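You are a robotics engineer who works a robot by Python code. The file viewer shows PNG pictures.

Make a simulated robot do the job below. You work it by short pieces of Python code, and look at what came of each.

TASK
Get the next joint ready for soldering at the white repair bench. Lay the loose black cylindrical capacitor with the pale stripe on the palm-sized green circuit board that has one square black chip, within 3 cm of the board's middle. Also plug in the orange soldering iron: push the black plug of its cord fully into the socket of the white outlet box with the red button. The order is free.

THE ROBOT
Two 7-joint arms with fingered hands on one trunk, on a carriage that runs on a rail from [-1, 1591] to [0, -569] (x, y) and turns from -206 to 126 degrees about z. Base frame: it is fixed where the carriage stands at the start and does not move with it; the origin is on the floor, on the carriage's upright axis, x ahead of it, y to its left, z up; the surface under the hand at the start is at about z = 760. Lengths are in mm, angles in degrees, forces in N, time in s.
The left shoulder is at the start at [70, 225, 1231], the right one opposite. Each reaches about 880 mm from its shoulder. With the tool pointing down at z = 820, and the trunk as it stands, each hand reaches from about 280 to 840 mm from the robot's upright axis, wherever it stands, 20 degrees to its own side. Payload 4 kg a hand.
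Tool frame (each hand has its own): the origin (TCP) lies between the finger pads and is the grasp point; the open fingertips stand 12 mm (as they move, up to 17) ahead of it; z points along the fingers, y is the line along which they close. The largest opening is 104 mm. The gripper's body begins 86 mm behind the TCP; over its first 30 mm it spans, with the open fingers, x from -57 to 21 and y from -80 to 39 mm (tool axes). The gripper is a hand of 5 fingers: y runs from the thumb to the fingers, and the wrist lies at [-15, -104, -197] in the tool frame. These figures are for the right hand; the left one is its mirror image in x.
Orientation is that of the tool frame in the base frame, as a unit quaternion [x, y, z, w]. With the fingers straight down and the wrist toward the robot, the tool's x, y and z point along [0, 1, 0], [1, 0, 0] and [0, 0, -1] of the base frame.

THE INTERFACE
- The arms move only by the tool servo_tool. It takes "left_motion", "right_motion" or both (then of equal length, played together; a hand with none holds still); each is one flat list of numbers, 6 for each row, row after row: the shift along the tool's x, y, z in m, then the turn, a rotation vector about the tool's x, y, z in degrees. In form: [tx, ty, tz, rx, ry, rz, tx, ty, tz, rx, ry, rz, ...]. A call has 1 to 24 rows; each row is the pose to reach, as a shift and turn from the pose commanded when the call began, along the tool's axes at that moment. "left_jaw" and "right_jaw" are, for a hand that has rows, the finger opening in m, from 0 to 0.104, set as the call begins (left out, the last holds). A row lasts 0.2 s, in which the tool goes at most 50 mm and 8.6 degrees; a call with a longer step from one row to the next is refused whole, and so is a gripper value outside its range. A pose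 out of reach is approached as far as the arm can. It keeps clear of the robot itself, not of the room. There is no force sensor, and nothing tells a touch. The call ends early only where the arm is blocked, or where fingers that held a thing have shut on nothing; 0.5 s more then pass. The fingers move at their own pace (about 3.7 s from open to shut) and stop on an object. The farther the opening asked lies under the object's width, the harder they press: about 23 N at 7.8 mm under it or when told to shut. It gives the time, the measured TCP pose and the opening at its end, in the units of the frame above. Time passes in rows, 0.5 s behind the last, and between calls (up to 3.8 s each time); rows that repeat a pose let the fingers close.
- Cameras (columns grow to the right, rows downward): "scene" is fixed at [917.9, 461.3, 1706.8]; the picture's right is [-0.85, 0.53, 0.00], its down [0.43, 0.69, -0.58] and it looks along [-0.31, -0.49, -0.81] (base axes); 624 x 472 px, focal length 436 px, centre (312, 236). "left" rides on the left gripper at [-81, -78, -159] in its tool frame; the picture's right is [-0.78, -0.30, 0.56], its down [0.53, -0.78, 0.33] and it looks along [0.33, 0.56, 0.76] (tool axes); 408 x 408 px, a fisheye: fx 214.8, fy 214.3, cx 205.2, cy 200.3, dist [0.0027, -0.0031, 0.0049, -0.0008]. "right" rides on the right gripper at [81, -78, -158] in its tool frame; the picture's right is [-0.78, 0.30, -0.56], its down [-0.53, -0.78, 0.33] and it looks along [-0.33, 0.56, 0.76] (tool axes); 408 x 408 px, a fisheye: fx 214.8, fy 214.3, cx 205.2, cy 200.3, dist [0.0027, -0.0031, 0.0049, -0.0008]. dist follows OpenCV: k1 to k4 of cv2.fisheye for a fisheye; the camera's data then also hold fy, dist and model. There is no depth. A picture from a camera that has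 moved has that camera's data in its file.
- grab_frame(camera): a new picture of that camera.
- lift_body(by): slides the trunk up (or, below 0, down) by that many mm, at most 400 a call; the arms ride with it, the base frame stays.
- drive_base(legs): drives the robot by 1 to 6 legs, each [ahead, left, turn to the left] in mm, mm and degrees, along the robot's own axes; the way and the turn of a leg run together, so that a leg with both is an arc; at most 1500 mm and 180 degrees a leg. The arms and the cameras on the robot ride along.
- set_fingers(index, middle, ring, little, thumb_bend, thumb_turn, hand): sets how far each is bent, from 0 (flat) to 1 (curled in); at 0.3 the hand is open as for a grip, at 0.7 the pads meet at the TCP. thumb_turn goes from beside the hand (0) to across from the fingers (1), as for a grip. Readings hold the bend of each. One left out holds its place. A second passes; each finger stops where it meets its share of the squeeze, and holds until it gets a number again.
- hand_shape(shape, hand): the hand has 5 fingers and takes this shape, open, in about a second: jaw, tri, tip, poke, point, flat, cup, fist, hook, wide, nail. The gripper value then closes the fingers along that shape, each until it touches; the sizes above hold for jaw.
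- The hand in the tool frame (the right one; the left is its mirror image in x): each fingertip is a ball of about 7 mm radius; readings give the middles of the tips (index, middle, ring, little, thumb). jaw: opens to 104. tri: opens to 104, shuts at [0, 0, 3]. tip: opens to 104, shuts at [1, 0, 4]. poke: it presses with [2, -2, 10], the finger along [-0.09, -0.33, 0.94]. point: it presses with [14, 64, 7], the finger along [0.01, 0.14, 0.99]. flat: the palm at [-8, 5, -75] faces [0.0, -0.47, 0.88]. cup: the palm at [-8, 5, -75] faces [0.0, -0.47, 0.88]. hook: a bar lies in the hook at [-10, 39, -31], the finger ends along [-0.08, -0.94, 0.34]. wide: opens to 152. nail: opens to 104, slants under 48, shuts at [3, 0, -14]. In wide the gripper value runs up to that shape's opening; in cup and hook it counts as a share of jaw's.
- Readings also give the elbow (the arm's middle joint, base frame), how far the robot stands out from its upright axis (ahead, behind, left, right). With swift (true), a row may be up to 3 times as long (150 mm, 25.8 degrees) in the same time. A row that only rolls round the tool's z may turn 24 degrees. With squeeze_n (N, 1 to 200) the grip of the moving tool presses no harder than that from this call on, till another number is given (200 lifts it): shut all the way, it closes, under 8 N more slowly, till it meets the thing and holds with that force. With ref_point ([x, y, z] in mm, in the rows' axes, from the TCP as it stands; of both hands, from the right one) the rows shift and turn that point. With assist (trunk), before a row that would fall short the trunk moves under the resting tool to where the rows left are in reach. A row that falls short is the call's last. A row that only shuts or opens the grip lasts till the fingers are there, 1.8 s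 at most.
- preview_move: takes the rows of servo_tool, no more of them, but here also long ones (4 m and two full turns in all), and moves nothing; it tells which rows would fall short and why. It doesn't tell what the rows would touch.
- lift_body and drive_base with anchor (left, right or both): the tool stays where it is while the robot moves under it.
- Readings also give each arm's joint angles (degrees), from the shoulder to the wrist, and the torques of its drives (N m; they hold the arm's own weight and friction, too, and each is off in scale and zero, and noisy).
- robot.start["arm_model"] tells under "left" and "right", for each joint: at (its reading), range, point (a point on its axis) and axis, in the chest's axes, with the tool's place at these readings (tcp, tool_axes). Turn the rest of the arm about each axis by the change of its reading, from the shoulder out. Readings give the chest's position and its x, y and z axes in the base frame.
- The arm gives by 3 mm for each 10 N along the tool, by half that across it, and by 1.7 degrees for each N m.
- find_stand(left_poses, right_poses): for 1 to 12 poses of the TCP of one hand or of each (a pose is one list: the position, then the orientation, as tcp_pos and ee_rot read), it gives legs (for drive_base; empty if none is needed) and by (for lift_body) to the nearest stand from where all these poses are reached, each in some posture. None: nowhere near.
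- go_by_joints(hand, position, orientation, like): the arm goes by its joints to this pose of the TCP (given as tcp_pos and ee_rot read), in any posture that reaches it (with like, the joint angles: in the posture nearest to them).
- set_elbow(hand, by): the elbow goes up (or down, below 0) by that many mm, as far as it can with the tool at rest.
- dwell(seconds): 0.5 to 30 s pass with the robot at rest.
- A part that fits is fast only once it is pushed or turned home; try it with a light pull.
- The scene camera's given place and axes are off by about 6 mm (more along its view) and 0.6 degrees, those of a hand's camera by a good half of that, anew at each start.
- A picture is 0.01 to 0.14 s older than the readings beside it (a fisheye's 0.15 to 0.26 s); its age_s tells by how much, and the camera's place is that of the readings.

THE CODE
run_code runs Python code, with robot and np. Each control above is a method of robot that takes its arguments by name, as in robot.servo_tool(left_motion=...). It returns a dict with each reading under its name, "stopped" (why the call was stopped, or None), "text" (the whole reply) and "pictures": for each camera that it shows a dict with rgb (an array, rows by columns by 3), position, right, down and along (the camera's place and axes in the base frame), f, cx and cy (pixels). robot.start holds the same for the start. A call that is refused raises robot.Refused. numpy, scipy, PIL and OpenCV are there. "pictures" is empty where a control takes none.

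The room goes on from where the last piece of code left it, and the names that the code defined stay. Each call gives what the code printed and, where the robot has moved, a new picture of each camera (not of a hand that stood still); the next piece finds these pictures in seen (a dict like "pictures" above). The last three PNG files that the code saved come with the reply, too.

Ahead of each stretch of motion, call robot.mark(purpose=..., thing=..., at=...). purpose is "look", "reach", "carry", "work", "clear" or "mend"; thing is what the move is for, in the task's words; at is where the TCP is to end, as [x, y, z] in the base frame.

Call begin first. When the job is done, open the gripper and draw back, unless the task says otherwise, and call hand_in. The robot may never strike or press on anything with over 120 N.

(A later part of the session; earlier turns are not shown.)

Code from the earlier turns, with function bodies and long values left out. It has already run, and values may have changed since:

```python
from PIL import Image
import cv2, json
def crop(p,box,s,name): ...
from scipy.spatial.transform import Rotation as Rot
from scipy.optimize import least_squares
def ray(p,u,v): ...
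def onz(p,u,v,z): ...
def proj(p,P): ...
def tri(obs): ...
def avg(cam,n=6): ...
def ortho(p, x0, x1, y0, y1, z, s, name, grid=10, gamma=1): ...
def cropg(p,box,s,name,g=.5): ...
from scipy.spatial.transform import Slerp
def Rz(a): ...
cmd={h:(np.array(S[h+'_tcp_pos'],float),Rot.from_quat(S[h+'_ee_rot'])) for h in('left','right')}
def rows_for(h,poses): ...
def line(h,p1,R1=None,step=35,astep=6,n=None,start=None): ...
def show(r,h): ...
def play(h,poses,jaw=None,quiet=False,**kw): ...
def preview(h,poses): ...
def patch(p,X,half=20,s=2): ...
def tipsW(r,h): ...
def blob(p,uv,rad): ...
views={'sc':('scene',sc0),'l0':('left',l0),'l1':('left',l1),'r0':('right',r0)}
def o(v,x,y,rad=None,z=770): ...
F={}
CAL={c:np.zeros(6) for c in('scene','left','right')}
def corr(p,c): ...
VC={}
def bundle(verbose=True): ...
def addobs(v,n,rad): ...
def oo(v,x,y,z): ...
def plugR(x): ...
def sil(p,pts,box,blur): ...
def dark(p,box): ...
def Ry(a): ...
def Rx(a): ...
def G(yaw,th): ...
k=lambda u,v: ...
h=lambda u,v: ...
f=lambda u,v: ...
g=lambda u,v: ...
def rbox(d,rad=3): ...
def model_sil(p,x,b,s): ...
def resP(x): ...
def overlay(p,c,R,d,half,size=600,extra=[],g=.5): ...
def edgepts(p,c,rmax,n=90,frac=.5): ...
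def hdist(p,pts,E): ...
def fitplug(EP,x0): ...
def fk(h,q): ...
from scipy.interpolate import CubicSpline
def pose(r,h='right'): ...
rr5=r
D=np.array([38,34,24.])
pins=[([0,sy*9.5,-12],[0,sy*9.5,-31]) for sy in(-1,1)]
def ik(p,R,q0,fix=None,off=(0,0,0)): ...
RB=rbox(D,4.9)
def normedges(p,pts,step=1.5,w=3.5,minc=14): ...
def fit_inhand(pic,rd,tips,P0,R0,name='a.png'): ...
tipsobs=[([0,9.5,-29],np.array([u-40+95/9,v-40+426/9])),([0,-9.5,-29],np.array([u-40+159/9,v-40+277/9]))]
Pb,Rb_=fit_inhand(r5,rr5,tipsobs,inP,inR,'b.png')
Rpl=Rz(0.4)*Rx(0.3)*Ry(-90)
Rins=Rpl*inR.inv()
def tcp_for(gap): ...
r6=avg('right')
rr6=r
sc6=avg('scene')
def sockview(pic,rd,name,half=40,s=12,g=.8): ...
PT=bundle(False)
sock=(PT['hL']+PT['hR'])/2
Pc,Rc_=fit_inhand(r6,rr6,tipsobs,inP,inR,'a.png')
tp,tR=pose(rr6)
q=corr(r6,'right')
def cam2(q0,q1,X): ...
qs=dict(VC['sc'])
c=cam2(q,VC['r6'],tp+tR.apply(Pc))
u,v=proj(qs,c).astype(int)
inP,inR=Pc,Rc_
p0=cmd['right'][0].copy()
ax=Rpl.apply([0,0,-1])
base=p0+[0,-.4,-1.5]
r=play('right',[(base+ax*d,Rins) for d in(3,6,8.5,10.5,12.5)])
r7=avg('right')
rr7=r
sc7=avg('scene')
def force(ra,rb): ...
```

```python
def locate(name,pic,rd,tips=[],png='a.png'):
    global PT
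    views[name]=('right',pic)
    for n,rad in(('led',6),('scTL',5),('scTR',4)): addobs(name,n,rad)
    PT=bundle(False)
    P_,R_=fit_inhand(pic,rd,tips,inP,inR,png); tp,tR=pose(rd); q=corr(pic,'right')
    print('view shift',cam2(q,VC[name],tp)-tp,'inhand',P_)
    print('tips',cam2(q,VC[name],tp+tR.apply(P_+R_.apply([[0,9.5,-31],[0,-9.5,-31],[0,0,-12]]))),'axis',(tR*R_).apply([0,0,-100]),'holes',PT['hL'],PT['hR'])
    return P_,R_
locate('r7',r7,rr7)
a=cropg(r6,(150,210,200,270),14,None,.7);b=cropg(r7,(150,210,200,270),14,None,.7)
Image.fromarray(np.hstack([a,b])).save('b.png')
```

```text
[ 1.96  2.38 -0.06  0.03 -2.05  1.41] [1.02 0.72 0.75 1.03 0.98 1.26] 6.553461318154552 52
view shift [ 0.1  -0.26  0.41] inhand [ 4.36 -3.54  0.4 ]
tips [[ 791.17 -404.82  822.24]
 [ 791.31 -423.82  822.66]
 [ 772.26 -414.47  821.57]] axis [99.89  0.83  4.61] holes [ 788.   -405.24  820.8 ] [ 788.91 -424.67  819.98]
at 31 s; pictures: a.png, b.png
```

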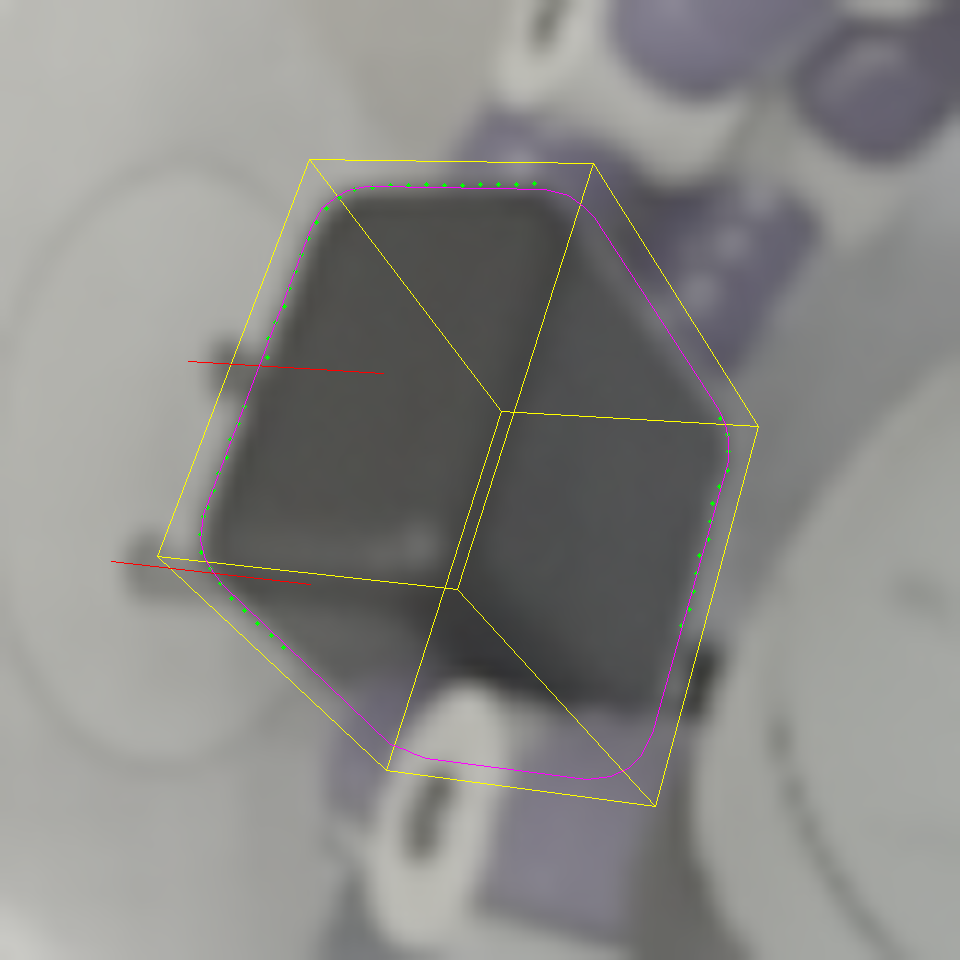

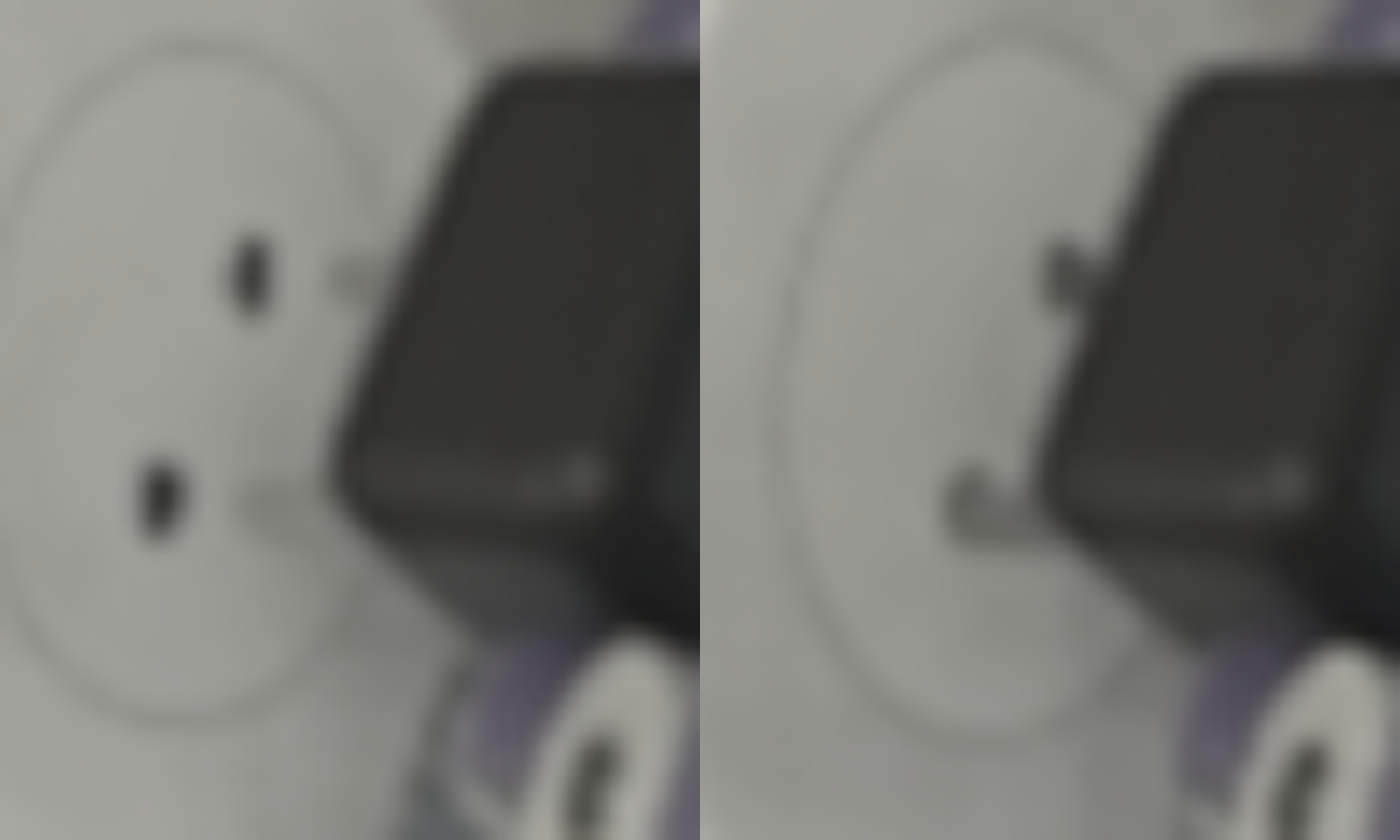

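```python
base=base+[0,.4,.5]
r=play('right',[(base+ax*d,Rins) for d in(15.5,18.5,21.5)])
r8=avg('right'); rr8=r; sc8=avg('scene')
print('F',force(rr6,rr8))
locate('r8',r8,rr8); cropg(sc8,(160,140,240,220),12,'b.png',.8)
```

```text
stopped None
clock 31.7
right_tcp_pos [764.6, -417.7, 817.4]
right_ee_rot [0.865, -0.01, 0.501, 0.001]
right_gripper_width 27.3
right_bend [0.59, 0.59, 1.0, 1.0, 0.57, 1.0]
right_fingertips [[9.1, 20.6, 3.5], [-9.8, 20.2, 3.0], [-25.1, -5.1, -66.0], [-36.7, -5.5, -71.6], [-0.5, -23.6, 2.7]]
right_joint angles [74.2, 25.1, -135.2, 48.1, -157.2, 51.5, 23.8]
right_joint torques [19.73, -0.1, 3.91, -4.75, -1.24, 0.56, -0.11]
right_elbow [367.6, -358.0, 1128.7]
chest position [-0.3, -0.2, 1230.0]
cmd [ 767.44 -416.02  817.24] [0.8654, -0.0084, 0.5009, 0.0025]
F [ 8.44 -1.13 -1.8 ]
[-0.04  2.04  0.83 -0.31 -2.17  2.35] [1.1  0.86 0.81 1.57 1.42 2.03] 10.307916581659391 41
view shift [ 0.2  -1.02  0.93] inhand [ 2.2  -3.19  0.65]
tips [[ 797.49 -406.06  821.08]
 [ 797.48 -425.05  821.73]
 [ 778.5  -415.56  820.5 ]] axis [99.89  0.1   4.65] holes [ 788.01 -405.06  820.62] [ 788.93 -424.49  819.81]
at 32 s; pictures: scene, right, a.png, b.png
```

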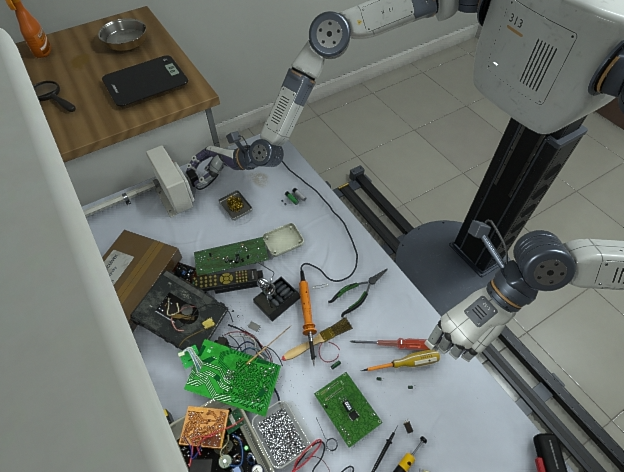

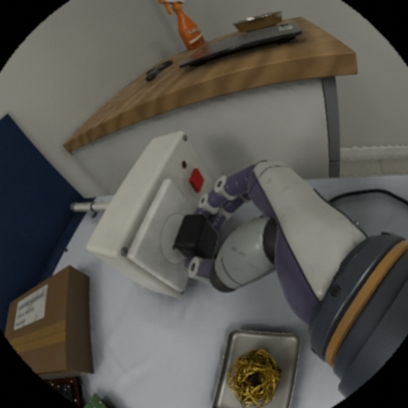

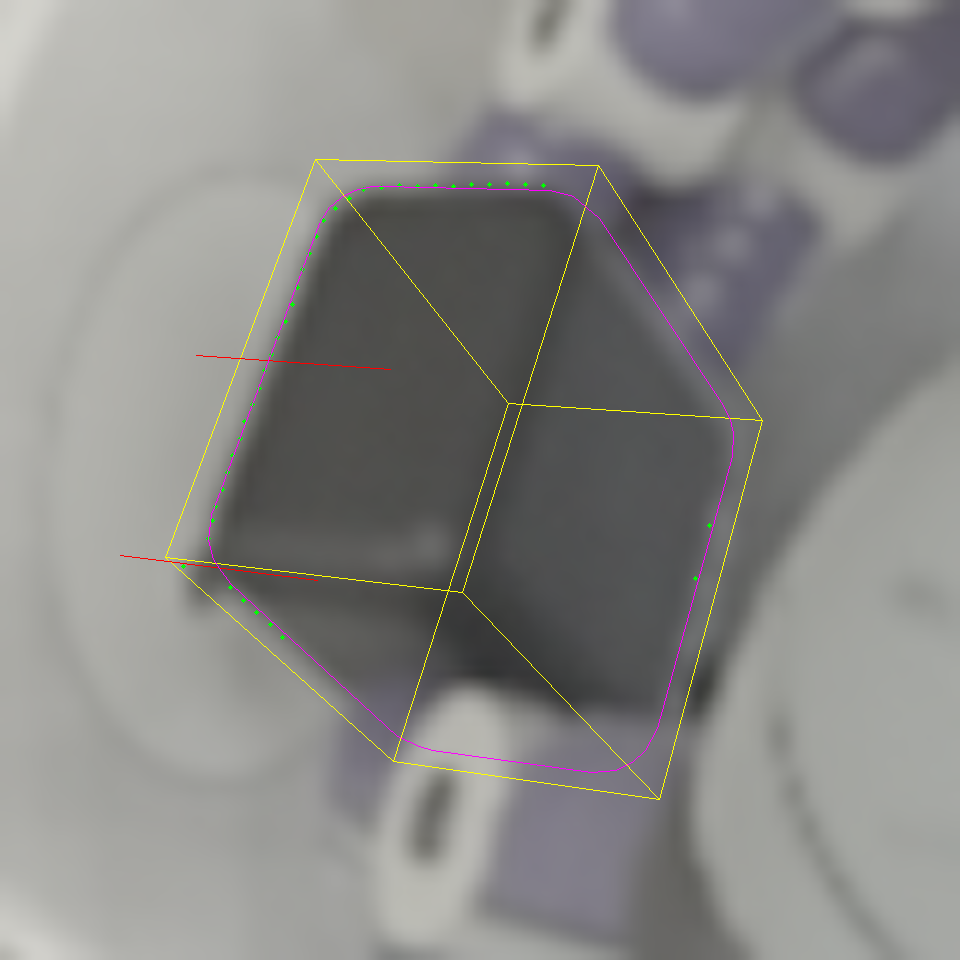

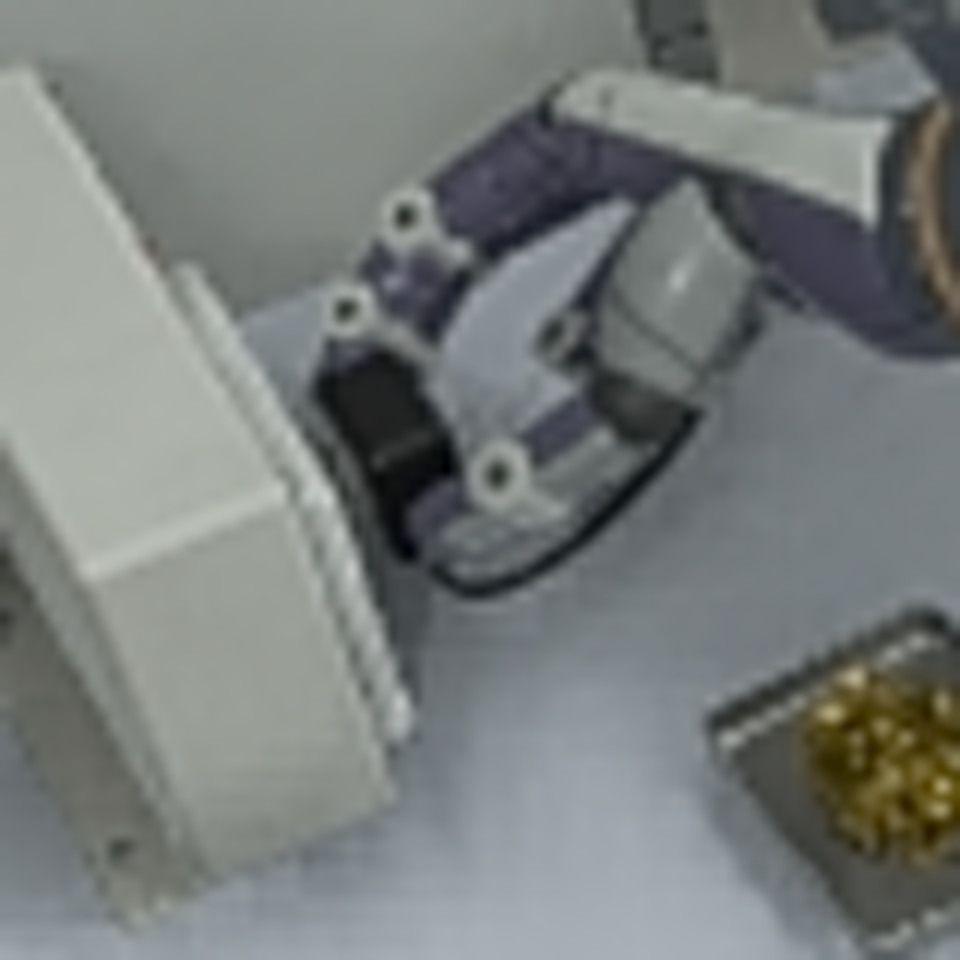

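```python
r=play('right',[(base+ax*d+[0,dy,0],Rins) for d,dy in((25,.2),(28.5,.4),(31.5,.6),(34,.8),(36,1))])
r9=avg('right'); rr9=r; sc9=avg('scene')
print('F',force(rr6,rr9))
locate('r9',r9,rr9); cropg(sc9,(160,140,240,220),12,'b.png',.8)
```

```text
stopped None
clock 32.9
right_tcp_pos [772.9, -416.0, 817.4]
right_ee_rot [0.866, -0.011, 0.5, 0.002]
right_gripper_width 28.0
right_bend [0.59, 0.59, 1.0, 1.0, 0.58, 1.0]
right_fingertips [[7.8, 21.0, 3.5], [-7.7, 21.1, 3.5], [-25.1, -5.1, -66.0], [-36.7, -5.5, -71.6], [-0.5, -23.6, 2.7]]
right_joint angles [72.9, 23.3, -134.6, 43.6, -155.5, 49.4, 21.7]
right_joint torques [25.68, -2.6, 5.22, -7.21, -2.6, -0.29, -0.03]
right_elbow [370.2, -344.7, 1122.7]
chest position [-2.9, 0.0, 1229.4]
cmd [ 781.94 -414.92  817.24] [0.8654, -0.0084, 0.5009, 0.0025]
F [24.98 -1.86 -2.98]
[ 2.63 -0.53  3.16  0.88 -3.22  0.42] [1.11 0.83 0.88 1.24 2.02 1.58] 4.77775222249034 41
view shift [-0.17  0.59 -0.46] inhand [ 3.35 -0.56 -2.65]
tips [[ 802.88 -404.77  823.08]
 [ 803.25 -423.77  823.06]
 [ 784.11 -414.64  821.9 ]] axis [99.79  1.83  6.2 ] holes [ 788.2  -405.3   820.53] [ 789.11 -424.75  819.72]
at 33 s; pictures: scene, right, a.png, b.png
```

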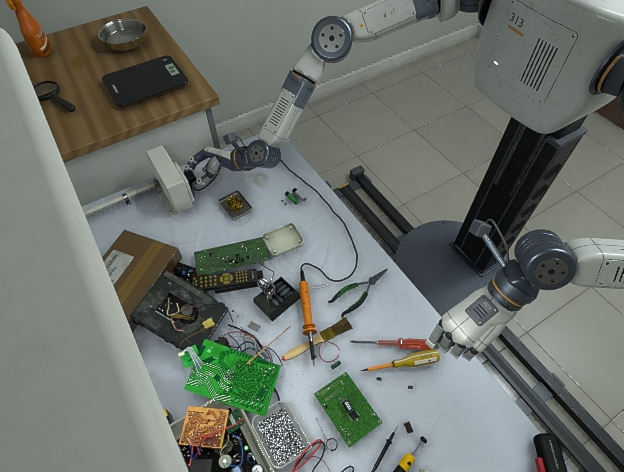

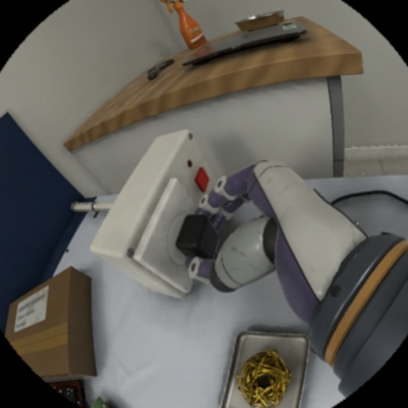

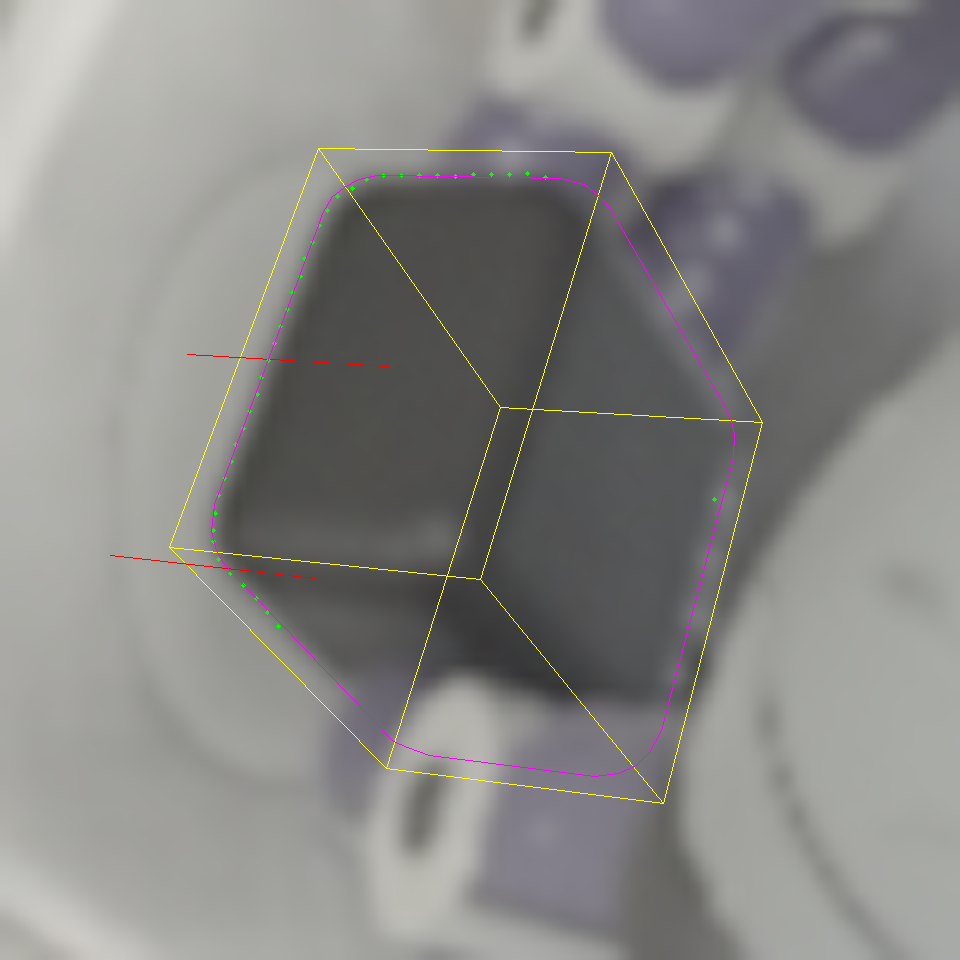

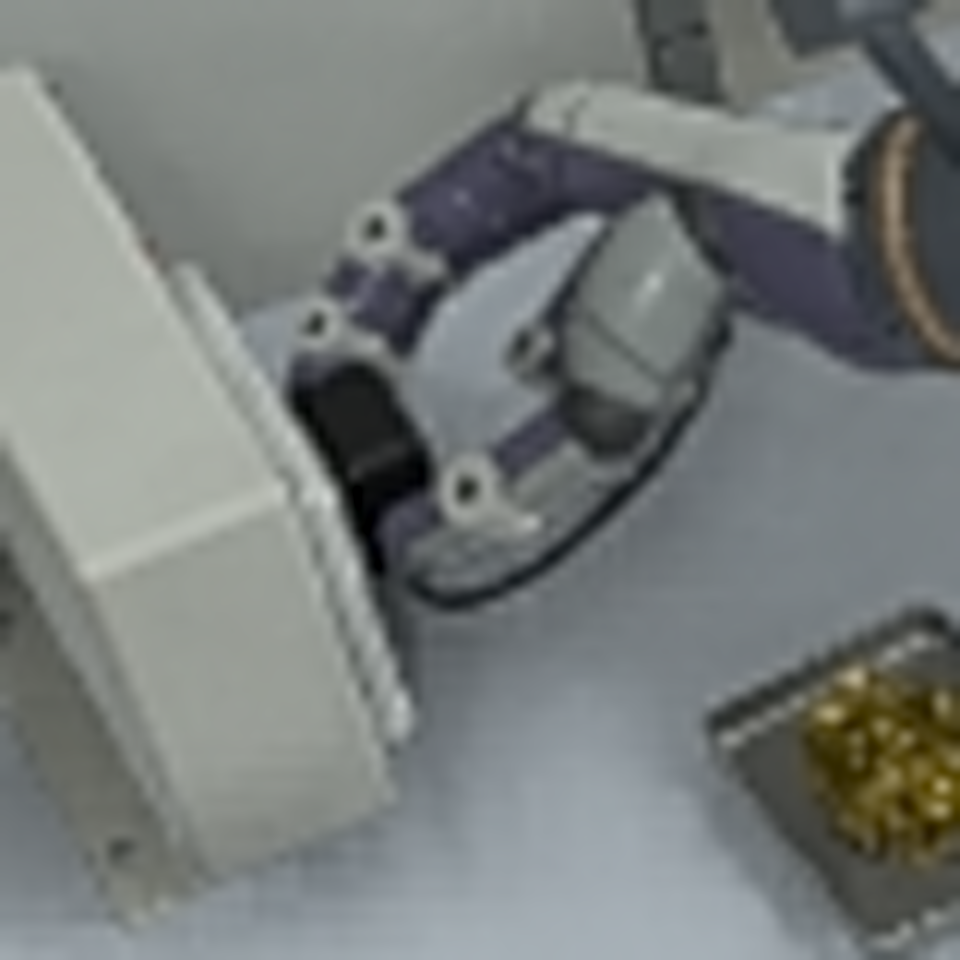

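```python
sock=(PT['hL']+PT['hR'])/2; print(sock)
def fitx(q,x0,sel=None,w=2.5,step=1.):
    x=np.array([x0,0,0.])
    W=lambda x:np.array([x[0]-12,sock[1]+x[1],sock[2]+x[2]])+Rpl.apply(RB)
    for it in range(3):
        E=normedges(q,W(x),step,w)
        if sel: E=E[sel(E)]
        s=least_squares(lambda x:np.r_[hdist(q,W(x),E)/.3,x[1:]/.15],x,loss='soft_l1'); x=s.x
    return x,len(E),round(s.cost,1)
for n,scn,x0 in(('r6',sc6,761),('r7',sc7,772),('r8',sc8,778.5),('r9',sc9,786)):
    qs=dict(VC['sc']); qs['rgb']=scn['rgb']
    print(n,fitx(VC[n],x0,lambda E:E[:,1]<253),fitx(qs,x0,None,1.3,.7))
ims=[]
for scn in(sc6,sc7,sc8,sc9):
    qs=dict(VC['sc']); qs['rgb']=scn['rgb']; ims.append(ortho(qs,725,810,-440,-390,sock[2]+19,7,None,10,.5))
ims2=[ortho(VC[n],725,810,-440,-390,sock[2]+19,7,None,10,.5) for n in('r6','r7','r8','r9')]
Image.fromarray(np.vstack([np.hstack(ims),np.hstack(ims2)])).save('a.png')
```

```text
[ 788.66 -415.03  820.13]
r6 (array([761.74,  -0.11,   0.9 ]), 81, np.float64(31.5)) (array([760.44,  -0.59,   0.36]), 50, np.float64(30.7))
r7 (array([772.92,  -0.09,  -0.14]), 76, np.float64(37.5)) (array([771.48,  -0.12,   0.11]), 52, np.float64(29.6))
r8 (array([777.59,  -0.13,   0.43]), 59, np.float64(23.6)) (array([778.81,  -0.11,   0.11]), 51, np.float64(33.1))
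r9 (array([784.16,  -0.35,   0.33]), 61, np.float64(21.5)) (array([784.77,  -0.06,   0.05]), 50, np.float64(24.6))
at 33 s; pictures: a.png
```

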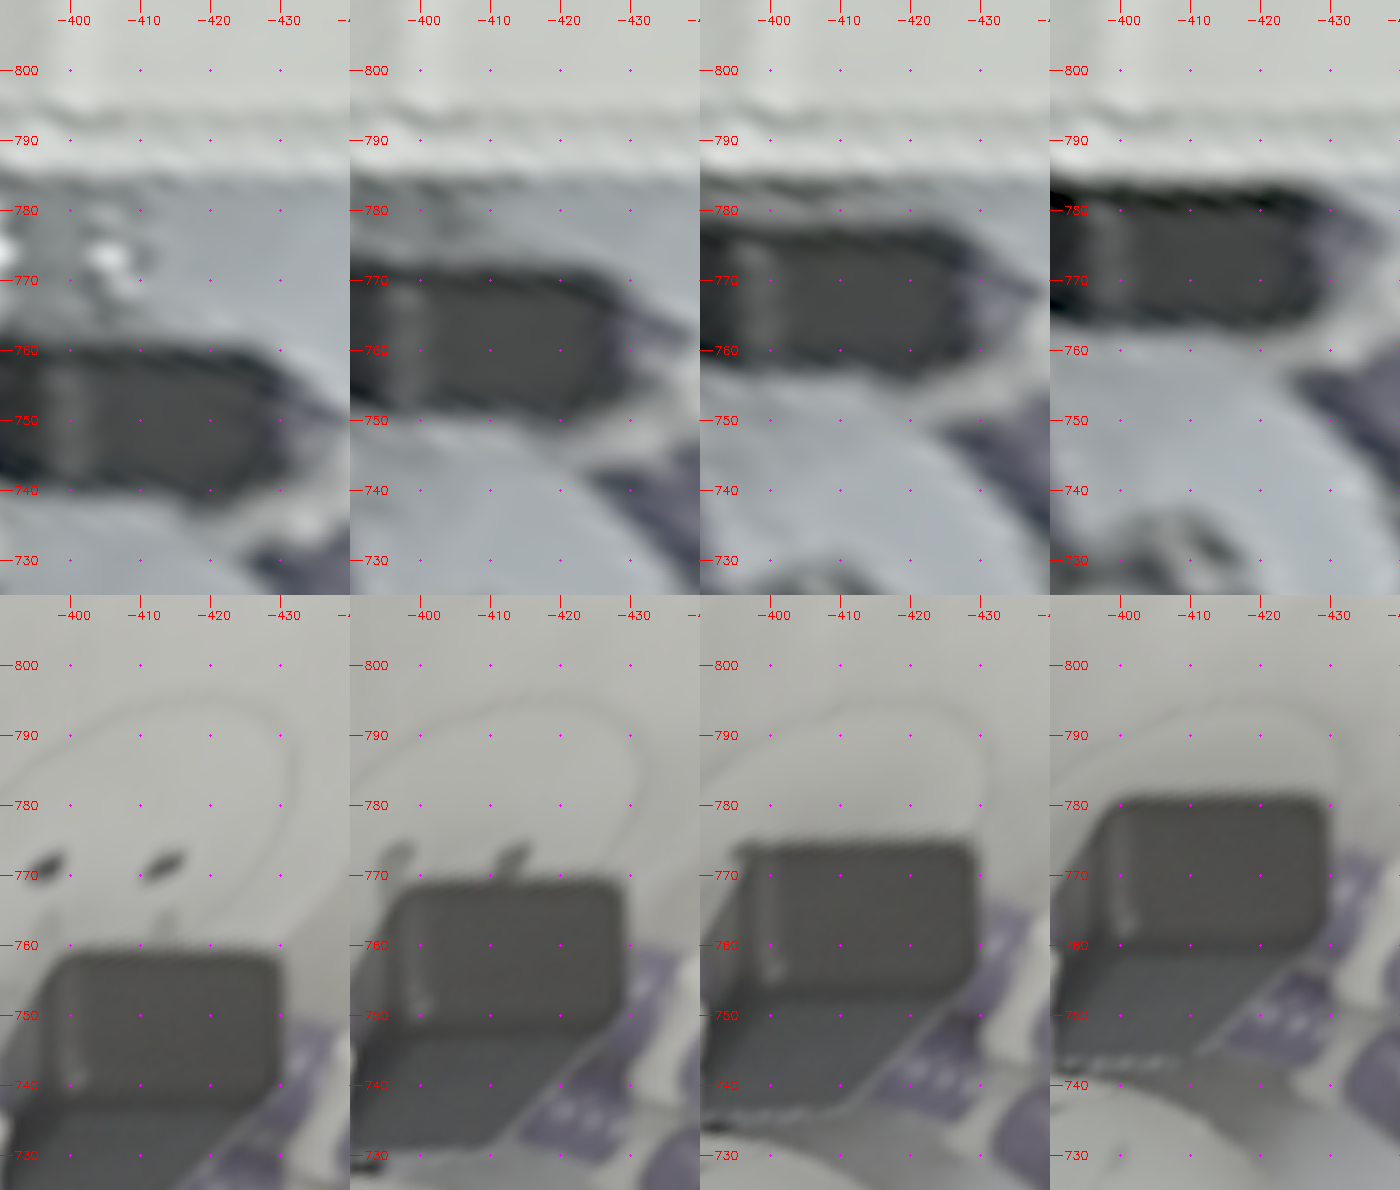

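```python
r=play('right',[(base+ax*d+[0,1,.3],Rins) for d in(38.5,41,43.5)])
r10=avg('right'); rr10=r; sc10=avg('scene')
print('F',force(rr6,rr10))
inP=np.array([2.,-1,-1]); locate('r10',r10,rr10); cropg(sc10,(160,140,240,220),12,'b.png',.8)
qs=dict(VC['sc']); qs['rgb']=sc10['rgb']
print(fitx(VC['r10'],786,lambda E:E[:,1]<253),fitx(qs,786,None,1.3,.7))
```

```text
stopped None
clock 33.7
right_tcp_pos [775.9, -417.3, 818.6]
right_ee_rot [0.866, -0.014, 0.5, 0.002]
right_gripper_width 28.6
right_bend [0.6, 0.6, 1.0, 1.0, 0.58, 1.0]
right_fingertips [[8.0, 20.6, 4.3], [-7.7, 21.1, 3.5], [-25.1, -5.1, -66.0], [-36.7, -5.5, -71.6], [-1.8, -24.5, 3.1]]
right_joint angles [72.1, 22.3, -134.1, 40.8, -154.4, 48.2, 20.5]
right_joint torques [29.18, -3.52, 5.57, -8.43, -3.37, -0.82, -0.07]
right_elbow [370.4, -339.7, 1119.9]
chest position [-4.3, 0.8, 1230.8]
cmd [ 789.44 -414.87  817.54] [0.8654, -0.0084, 0.5009, 0.0025]
F [34.78 -2.73 -3.78]
[-0.53  1.22  1.45  0.07  5.89  2.13] [1.06 0.83 0.77 1.58 2.29 1.78] 20.66107925458101 46
view shift [ 0.59 -0.12  0.08] inhand [ 0.8  -2.19 -2.01]
tips [[ 806.04 -405.74  817.17]
 [ 806.07 -424.73  817.66]
 [ 787.14 -415.23  819.25]] axis [99.53 -0.15 -9.68] holes [ 787.93 -405.14  820.69] [ 788.8  -424.54  819.92]
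(array([788.3 ,  -0.02,  -0.01]), 62, np.float64(19.2)) (array([789.66,  -0.1 ,   0.11]), 43, np.float64(19.9))
at 34 s; pictures: scene, right, a.png, b.png
```

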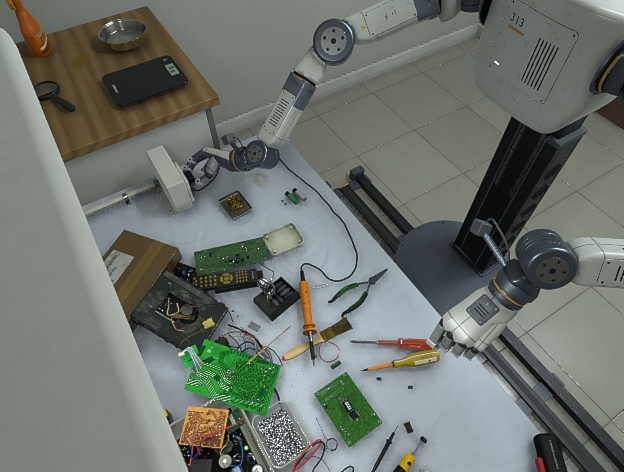

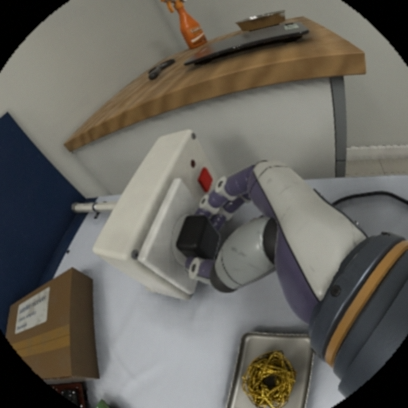

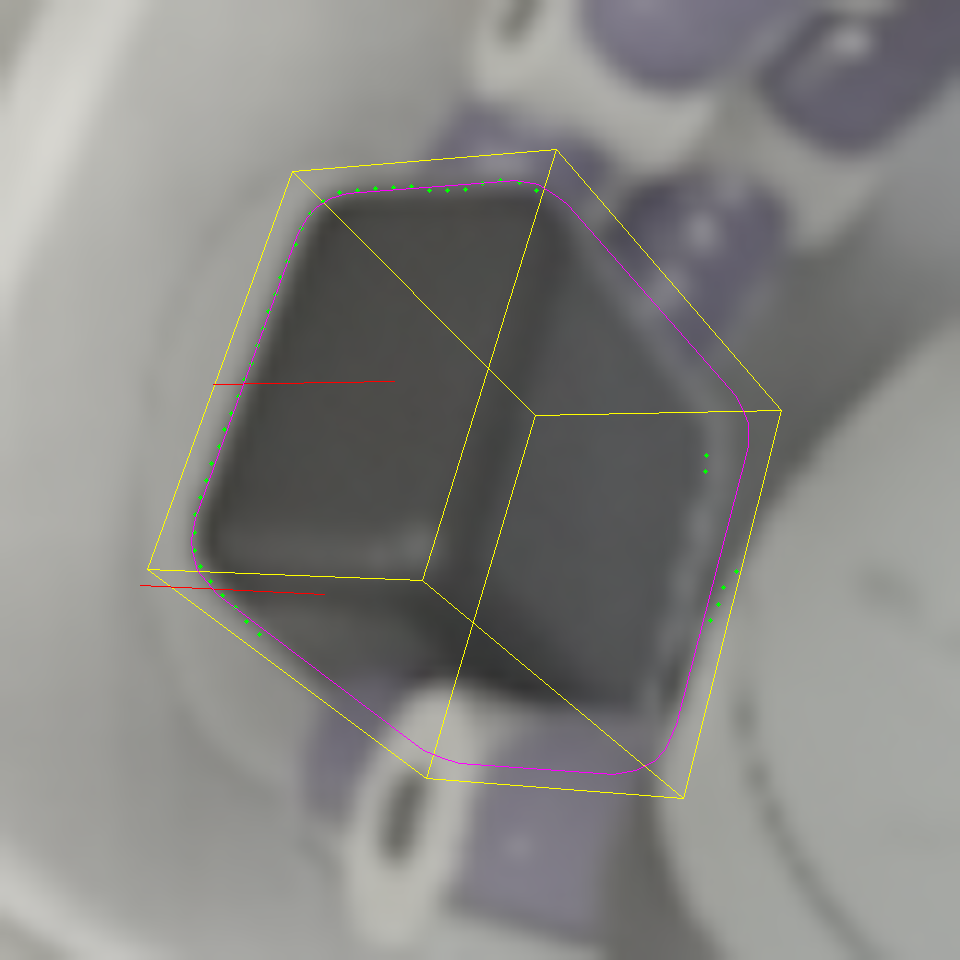

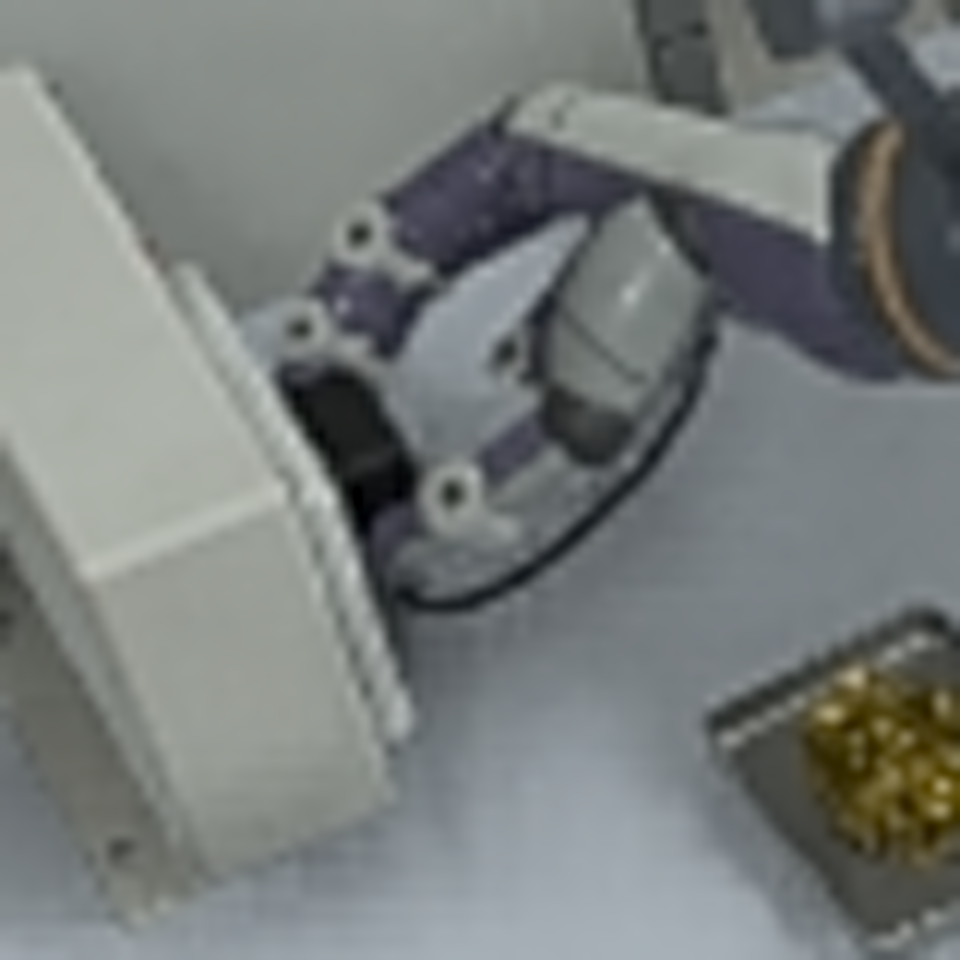

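```python
def plugx(name,r):
    global PT
    pic=avg('right'); scn=avg('scene'); views[name]=('right',pic)
    for n,rad in(('led',6),('scTL',5),('scTR',4)): addobs(name,n,rad)
    PT=bundle(False); qs=dict(VC['sc']); qs['rgb']=scn['rgb']
    print('F',force(rr6,r),fitx(VC[name],788,lambda E:E[:,1]<253),fitx(qs,788,None,1.3,.7))
    return np.vstack([ortho(q_,745,810,-445,-385,sock[2]+19,7,None,10,.5) for q_ in(qs,VC[name])])
qs=dict(VC['sc']); qs['rgb']=sc10['rgb']
o10=np.vstack([ortho(q_,745,810,-445,-385,sock[2]+19,7,None,10,.5) for q_ in(qs,VC['r10'])])
r=play('right',[(base+ax*46.5+[0,1,.3],Rins)])
o11=plugx('r11',r)
Image.fromarray(np.hstack([o10,o11])).save('a.png')
```

```text
stopped None
clock 34.1
right_tcp_pos [776.3, -417.3, 818.9]
right_ee_rot [0.865, -0.017, 0.501, 0.003]
right_gripper_width 29.1
right_bend [0.6, 0.6, 1.0, 1.0, 0.58, 1.0]
right_fingertips [[7.0, 19.4, 3.1], [-7.7, 21.1, 3.5], [-25.1, -5.1, -66.0], [-36.7, -5.5, -71.6], [-1.8, -24.5, 3.1]]
right_joint angles [71.9, 22.0, -134.0, 40.0, -153.9, 48.1, 20.1]
right_joint torques [30.89, -4.59, 6.09, -9.12, -3.77, -1.24, -0.08]
right_elbow [369.1, -339.2, 1118.2]
chest position [-5.6, 0.1, 1230.6]
cmd [ 792.44 -414.85  817.54] [0.8654, -0.0084, 0.5009, 0.0025]
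F [40.41 -2.91 -4.53] (array([788.4 ,  -0.08,   0.07]), 61, np.float64(18.4)) (array([790.23,  -0.07,   0.08]), 50, np.float64(35.9))
at 34 s; pictures: scene, a.png
```

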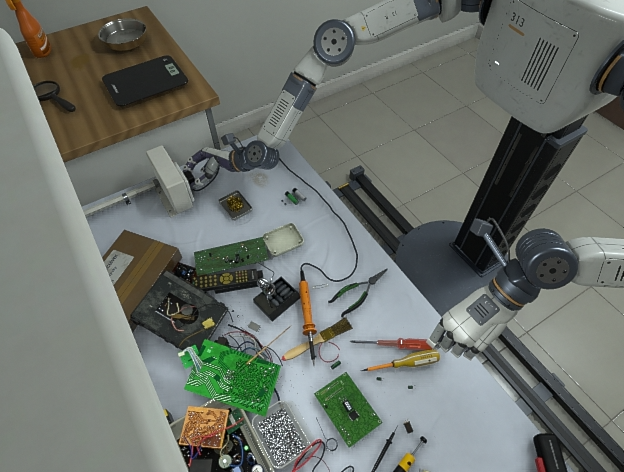

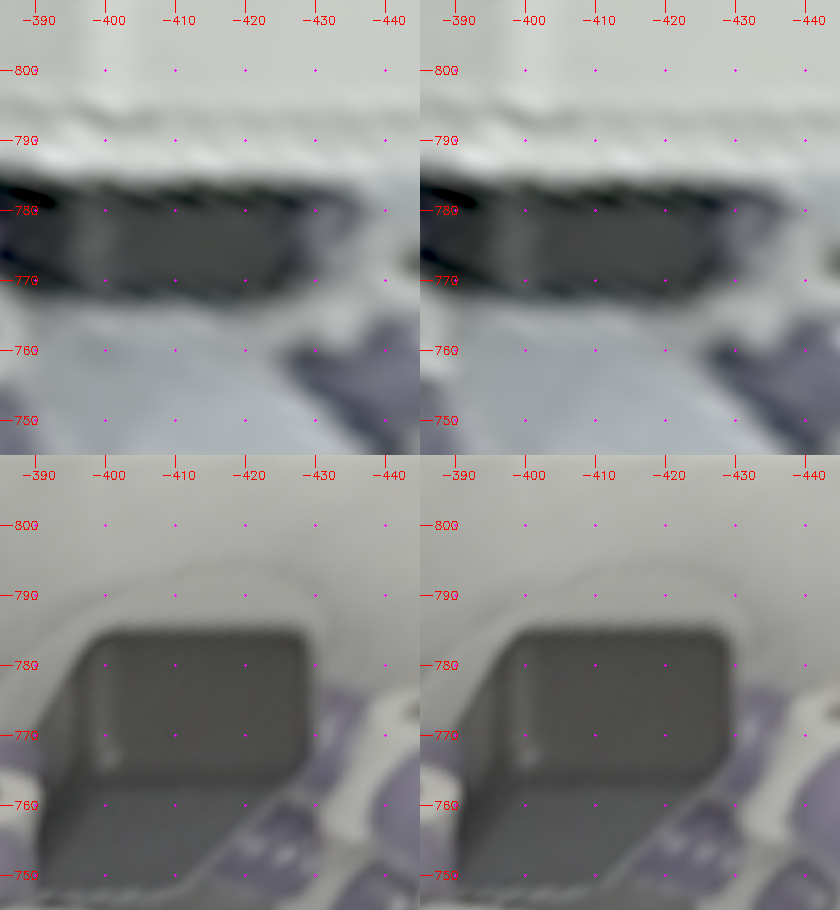

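```python
r=play('right',[(base+ax*d+[0,dy,.3],Rins) for d,dy in((39,.7),(32,.3),(28,0),(26.2,0))])
o12=plugx('r12',r)
Image.fromarray(np.hstack([o11,o12])).save('a.png')
```

```text
stopped None
clock 35.2
right_tcp_pos [774.5, -415.9, 818.4]
right_ee_rot [0.865, -0.008, 0.502, 0.001]
right_gripper_width 27.5
right_bend [0.59, 0.59, 1.0, 1.0, 0.57, 1.0]
right_fingertips [[10.0, 21.3, 3.4], [-7.7, 21.1, 3.5], [-25.1, -5.1, -66.0], [-36.7, -5.5, -71.6], [-0.7, -23.5, 2.8]]
right_joint angles [73.4, 23.9, -134.5, 44.9, -156.5, 50.1, 22.3]
right_joint torques [18.36, 0.43, 2.93, -2.84, -0.88, 0.86, -0.02]
right_elbow [368.8, -349.2, 1125.9]
chest position [0.3, -0.7, 1232.0]
cmd [ 772.14 -415.99  817.54] [0.8654, -0.0084, 0.5009, 0.0025]
F [-0.22  0.98  0.79] (array([788.37,   0.03,   0.17]), 60, np.float64(13.2)) (array([789.44,  -0.07,   0.08]), 46, np.float64(31.6))
at 35 s; pictures: scene, left, a.png
```

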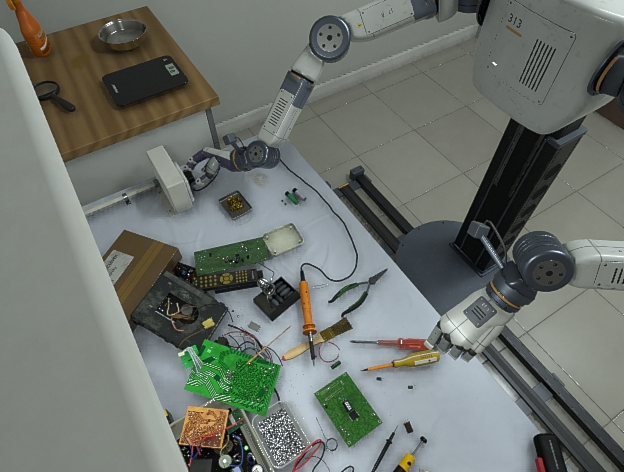

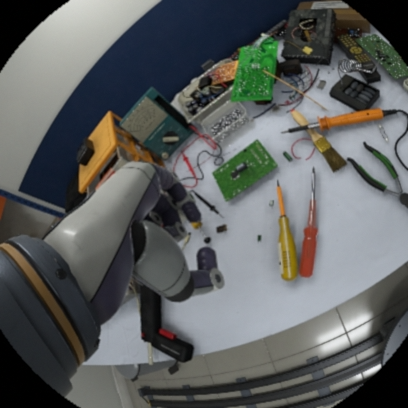

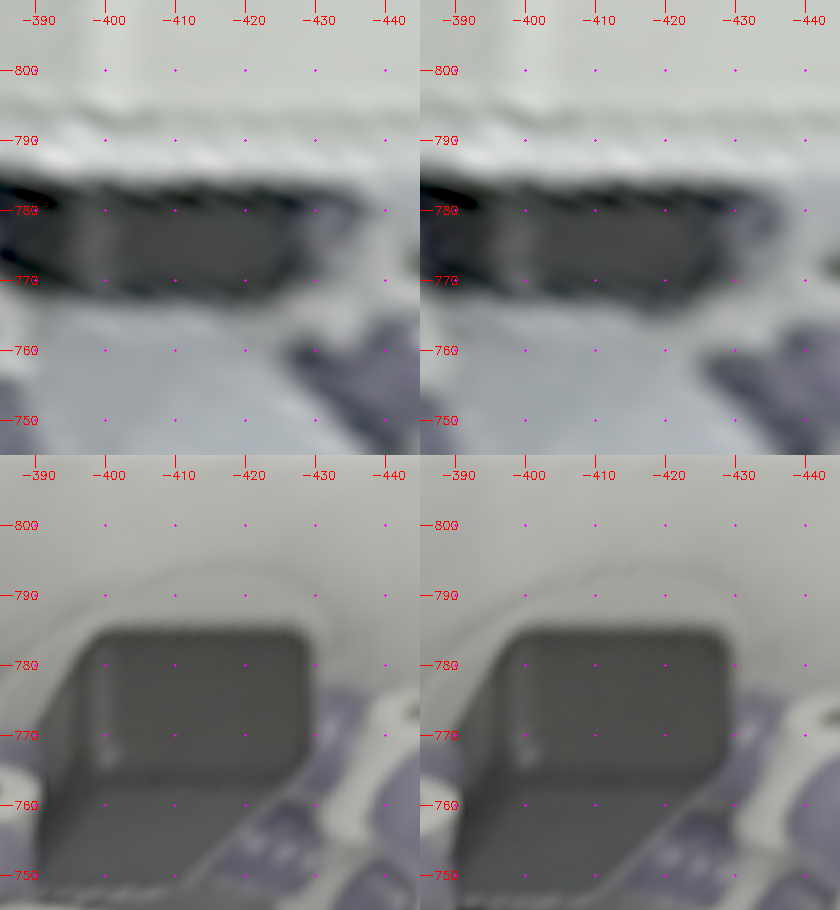

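```python
robot.mark(purpose='clear',thing='black plug of the soldering iron',at=[630,-400,930])
p0=cmd['right'][0].copy()
cs=CubicSpline([0,.3,.65,1],[p0,p0+[-30,0,9],[682,-410,868],[630,-400,930]])
sl=Slerp([0,1],Rot.concatenate([Rins,G(5,42)])); n=9
P=[(cs(k),sl(np.clip((k-.3)/.7,0,1))) for k in np.arange(1,n+1)/n]
print(np.array([p for p,_ in P]))
pv=preview('right',P)
r=play('right',[cmd['right']],jaw=56)
r13=avg('right',3)
if 'every row is in reach' in pv['text'] and r['right_gripper_width']>48:
    r=play('right',P)
    o14=plugx('r14',r); Image.fromarray(np.hstack([o12,o14])).save('a.png')
    crop(views['r14'][1],(0,0,408,408),3,'b.png')
```

```text
[[ 764.98 -416.65  817.43]
 [ 752.9  -416.52  821.47]
 [ 737.08 -415.66  829.24]
 [ 718.71 -414.17  840.3 ]
 [ 698.97 -412.12  854.23]
 [ 679.05 -409.59  870.59]
 [ 660.12 -406.68  888.96]
 [ 643.38 -403.45  908.91]
 [ 630.   -400.    930.  ]]
every row is in reach
right fingertips at the last pose, as now bent (base frame): [[641.0, -420.0, 934.0], [627.0, -422.0, 922.0], [567.0, -401.0, 963.0], [554.0, -402.0, 959.0], [630.0, -376.0, 928.0]]
stopped None
clock 36.8
right_tcp_pos [772.9, -415.6, 819.0]
right_ee_rot [0.864, -0.007, 0.503, 0.002]
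right_gripper_width 55.8
right_bend [0.48, 0.48, 0.96, 0.97, 0.49, 1.0]
right_fingertips [[8.8, 35.4, 4.1], [-8.9, 34.8, 3.9], [-24.7, -6.5, -56.9], [-37.0, -7.9, -63.4], [-1.8, -36.0, 3.0]]
right_joint angles [73.5, 24.1, -134.5, 45.4, -156.6, 50.4, 22.4]
right_joint torques [17.76, 1.69, 2.83, -3.67, -0.7, 0.79, -0.08]
right_elbow [369.1, -352.1, 1128.3]
chest position [-0.8, 0.4, 1230.0]
cmd [ 772.14 -415.99  817.54] [0.8654, -0.0084, 0.5009, 0.0025]
stopped None
clock 39.3
right_tcp_pos [628.8, -401.5, 931.7]
right_ee_rot [0.933, 0.041, 0.357, -0.014]
right_gripper_width 55.8
right_bend [0.48, 0.48, 0.95, 0.96, 0.49, 1.0]
right_fingertips [[8.8, 35.4, 4.1], [-8.9, 34.8, 3.9], [-25.3, -6.4, -56.3], [-35.8, -8.3, -62.3], [-0.1, -35.5, 2.6]]
right_joint angles [97.2, 54.2, -129.1, 102.0, -151.0, 71.5, -5.7]
right_joint torques [13.42, -1.34, 6.31, -0.94, -0.92, 0.46, -0.04]
right_elbow [282.6, -490.7, 1244.6]
chest position [-0.5, 0.3, 1230.2]
cmd [ 630. -400.  930.] [0.9327, 0.0407, 0.358, -0.0156]
F [-2.57  4.92  2.02] (array([790.15,   0.02,  -0.26]), 77, np.float64(37.5)) (array([789.73,   0.06,  -0.04]), 59, np.float64(28.2))
at 39 s; pictures: scene, right, a.png, b.png
```

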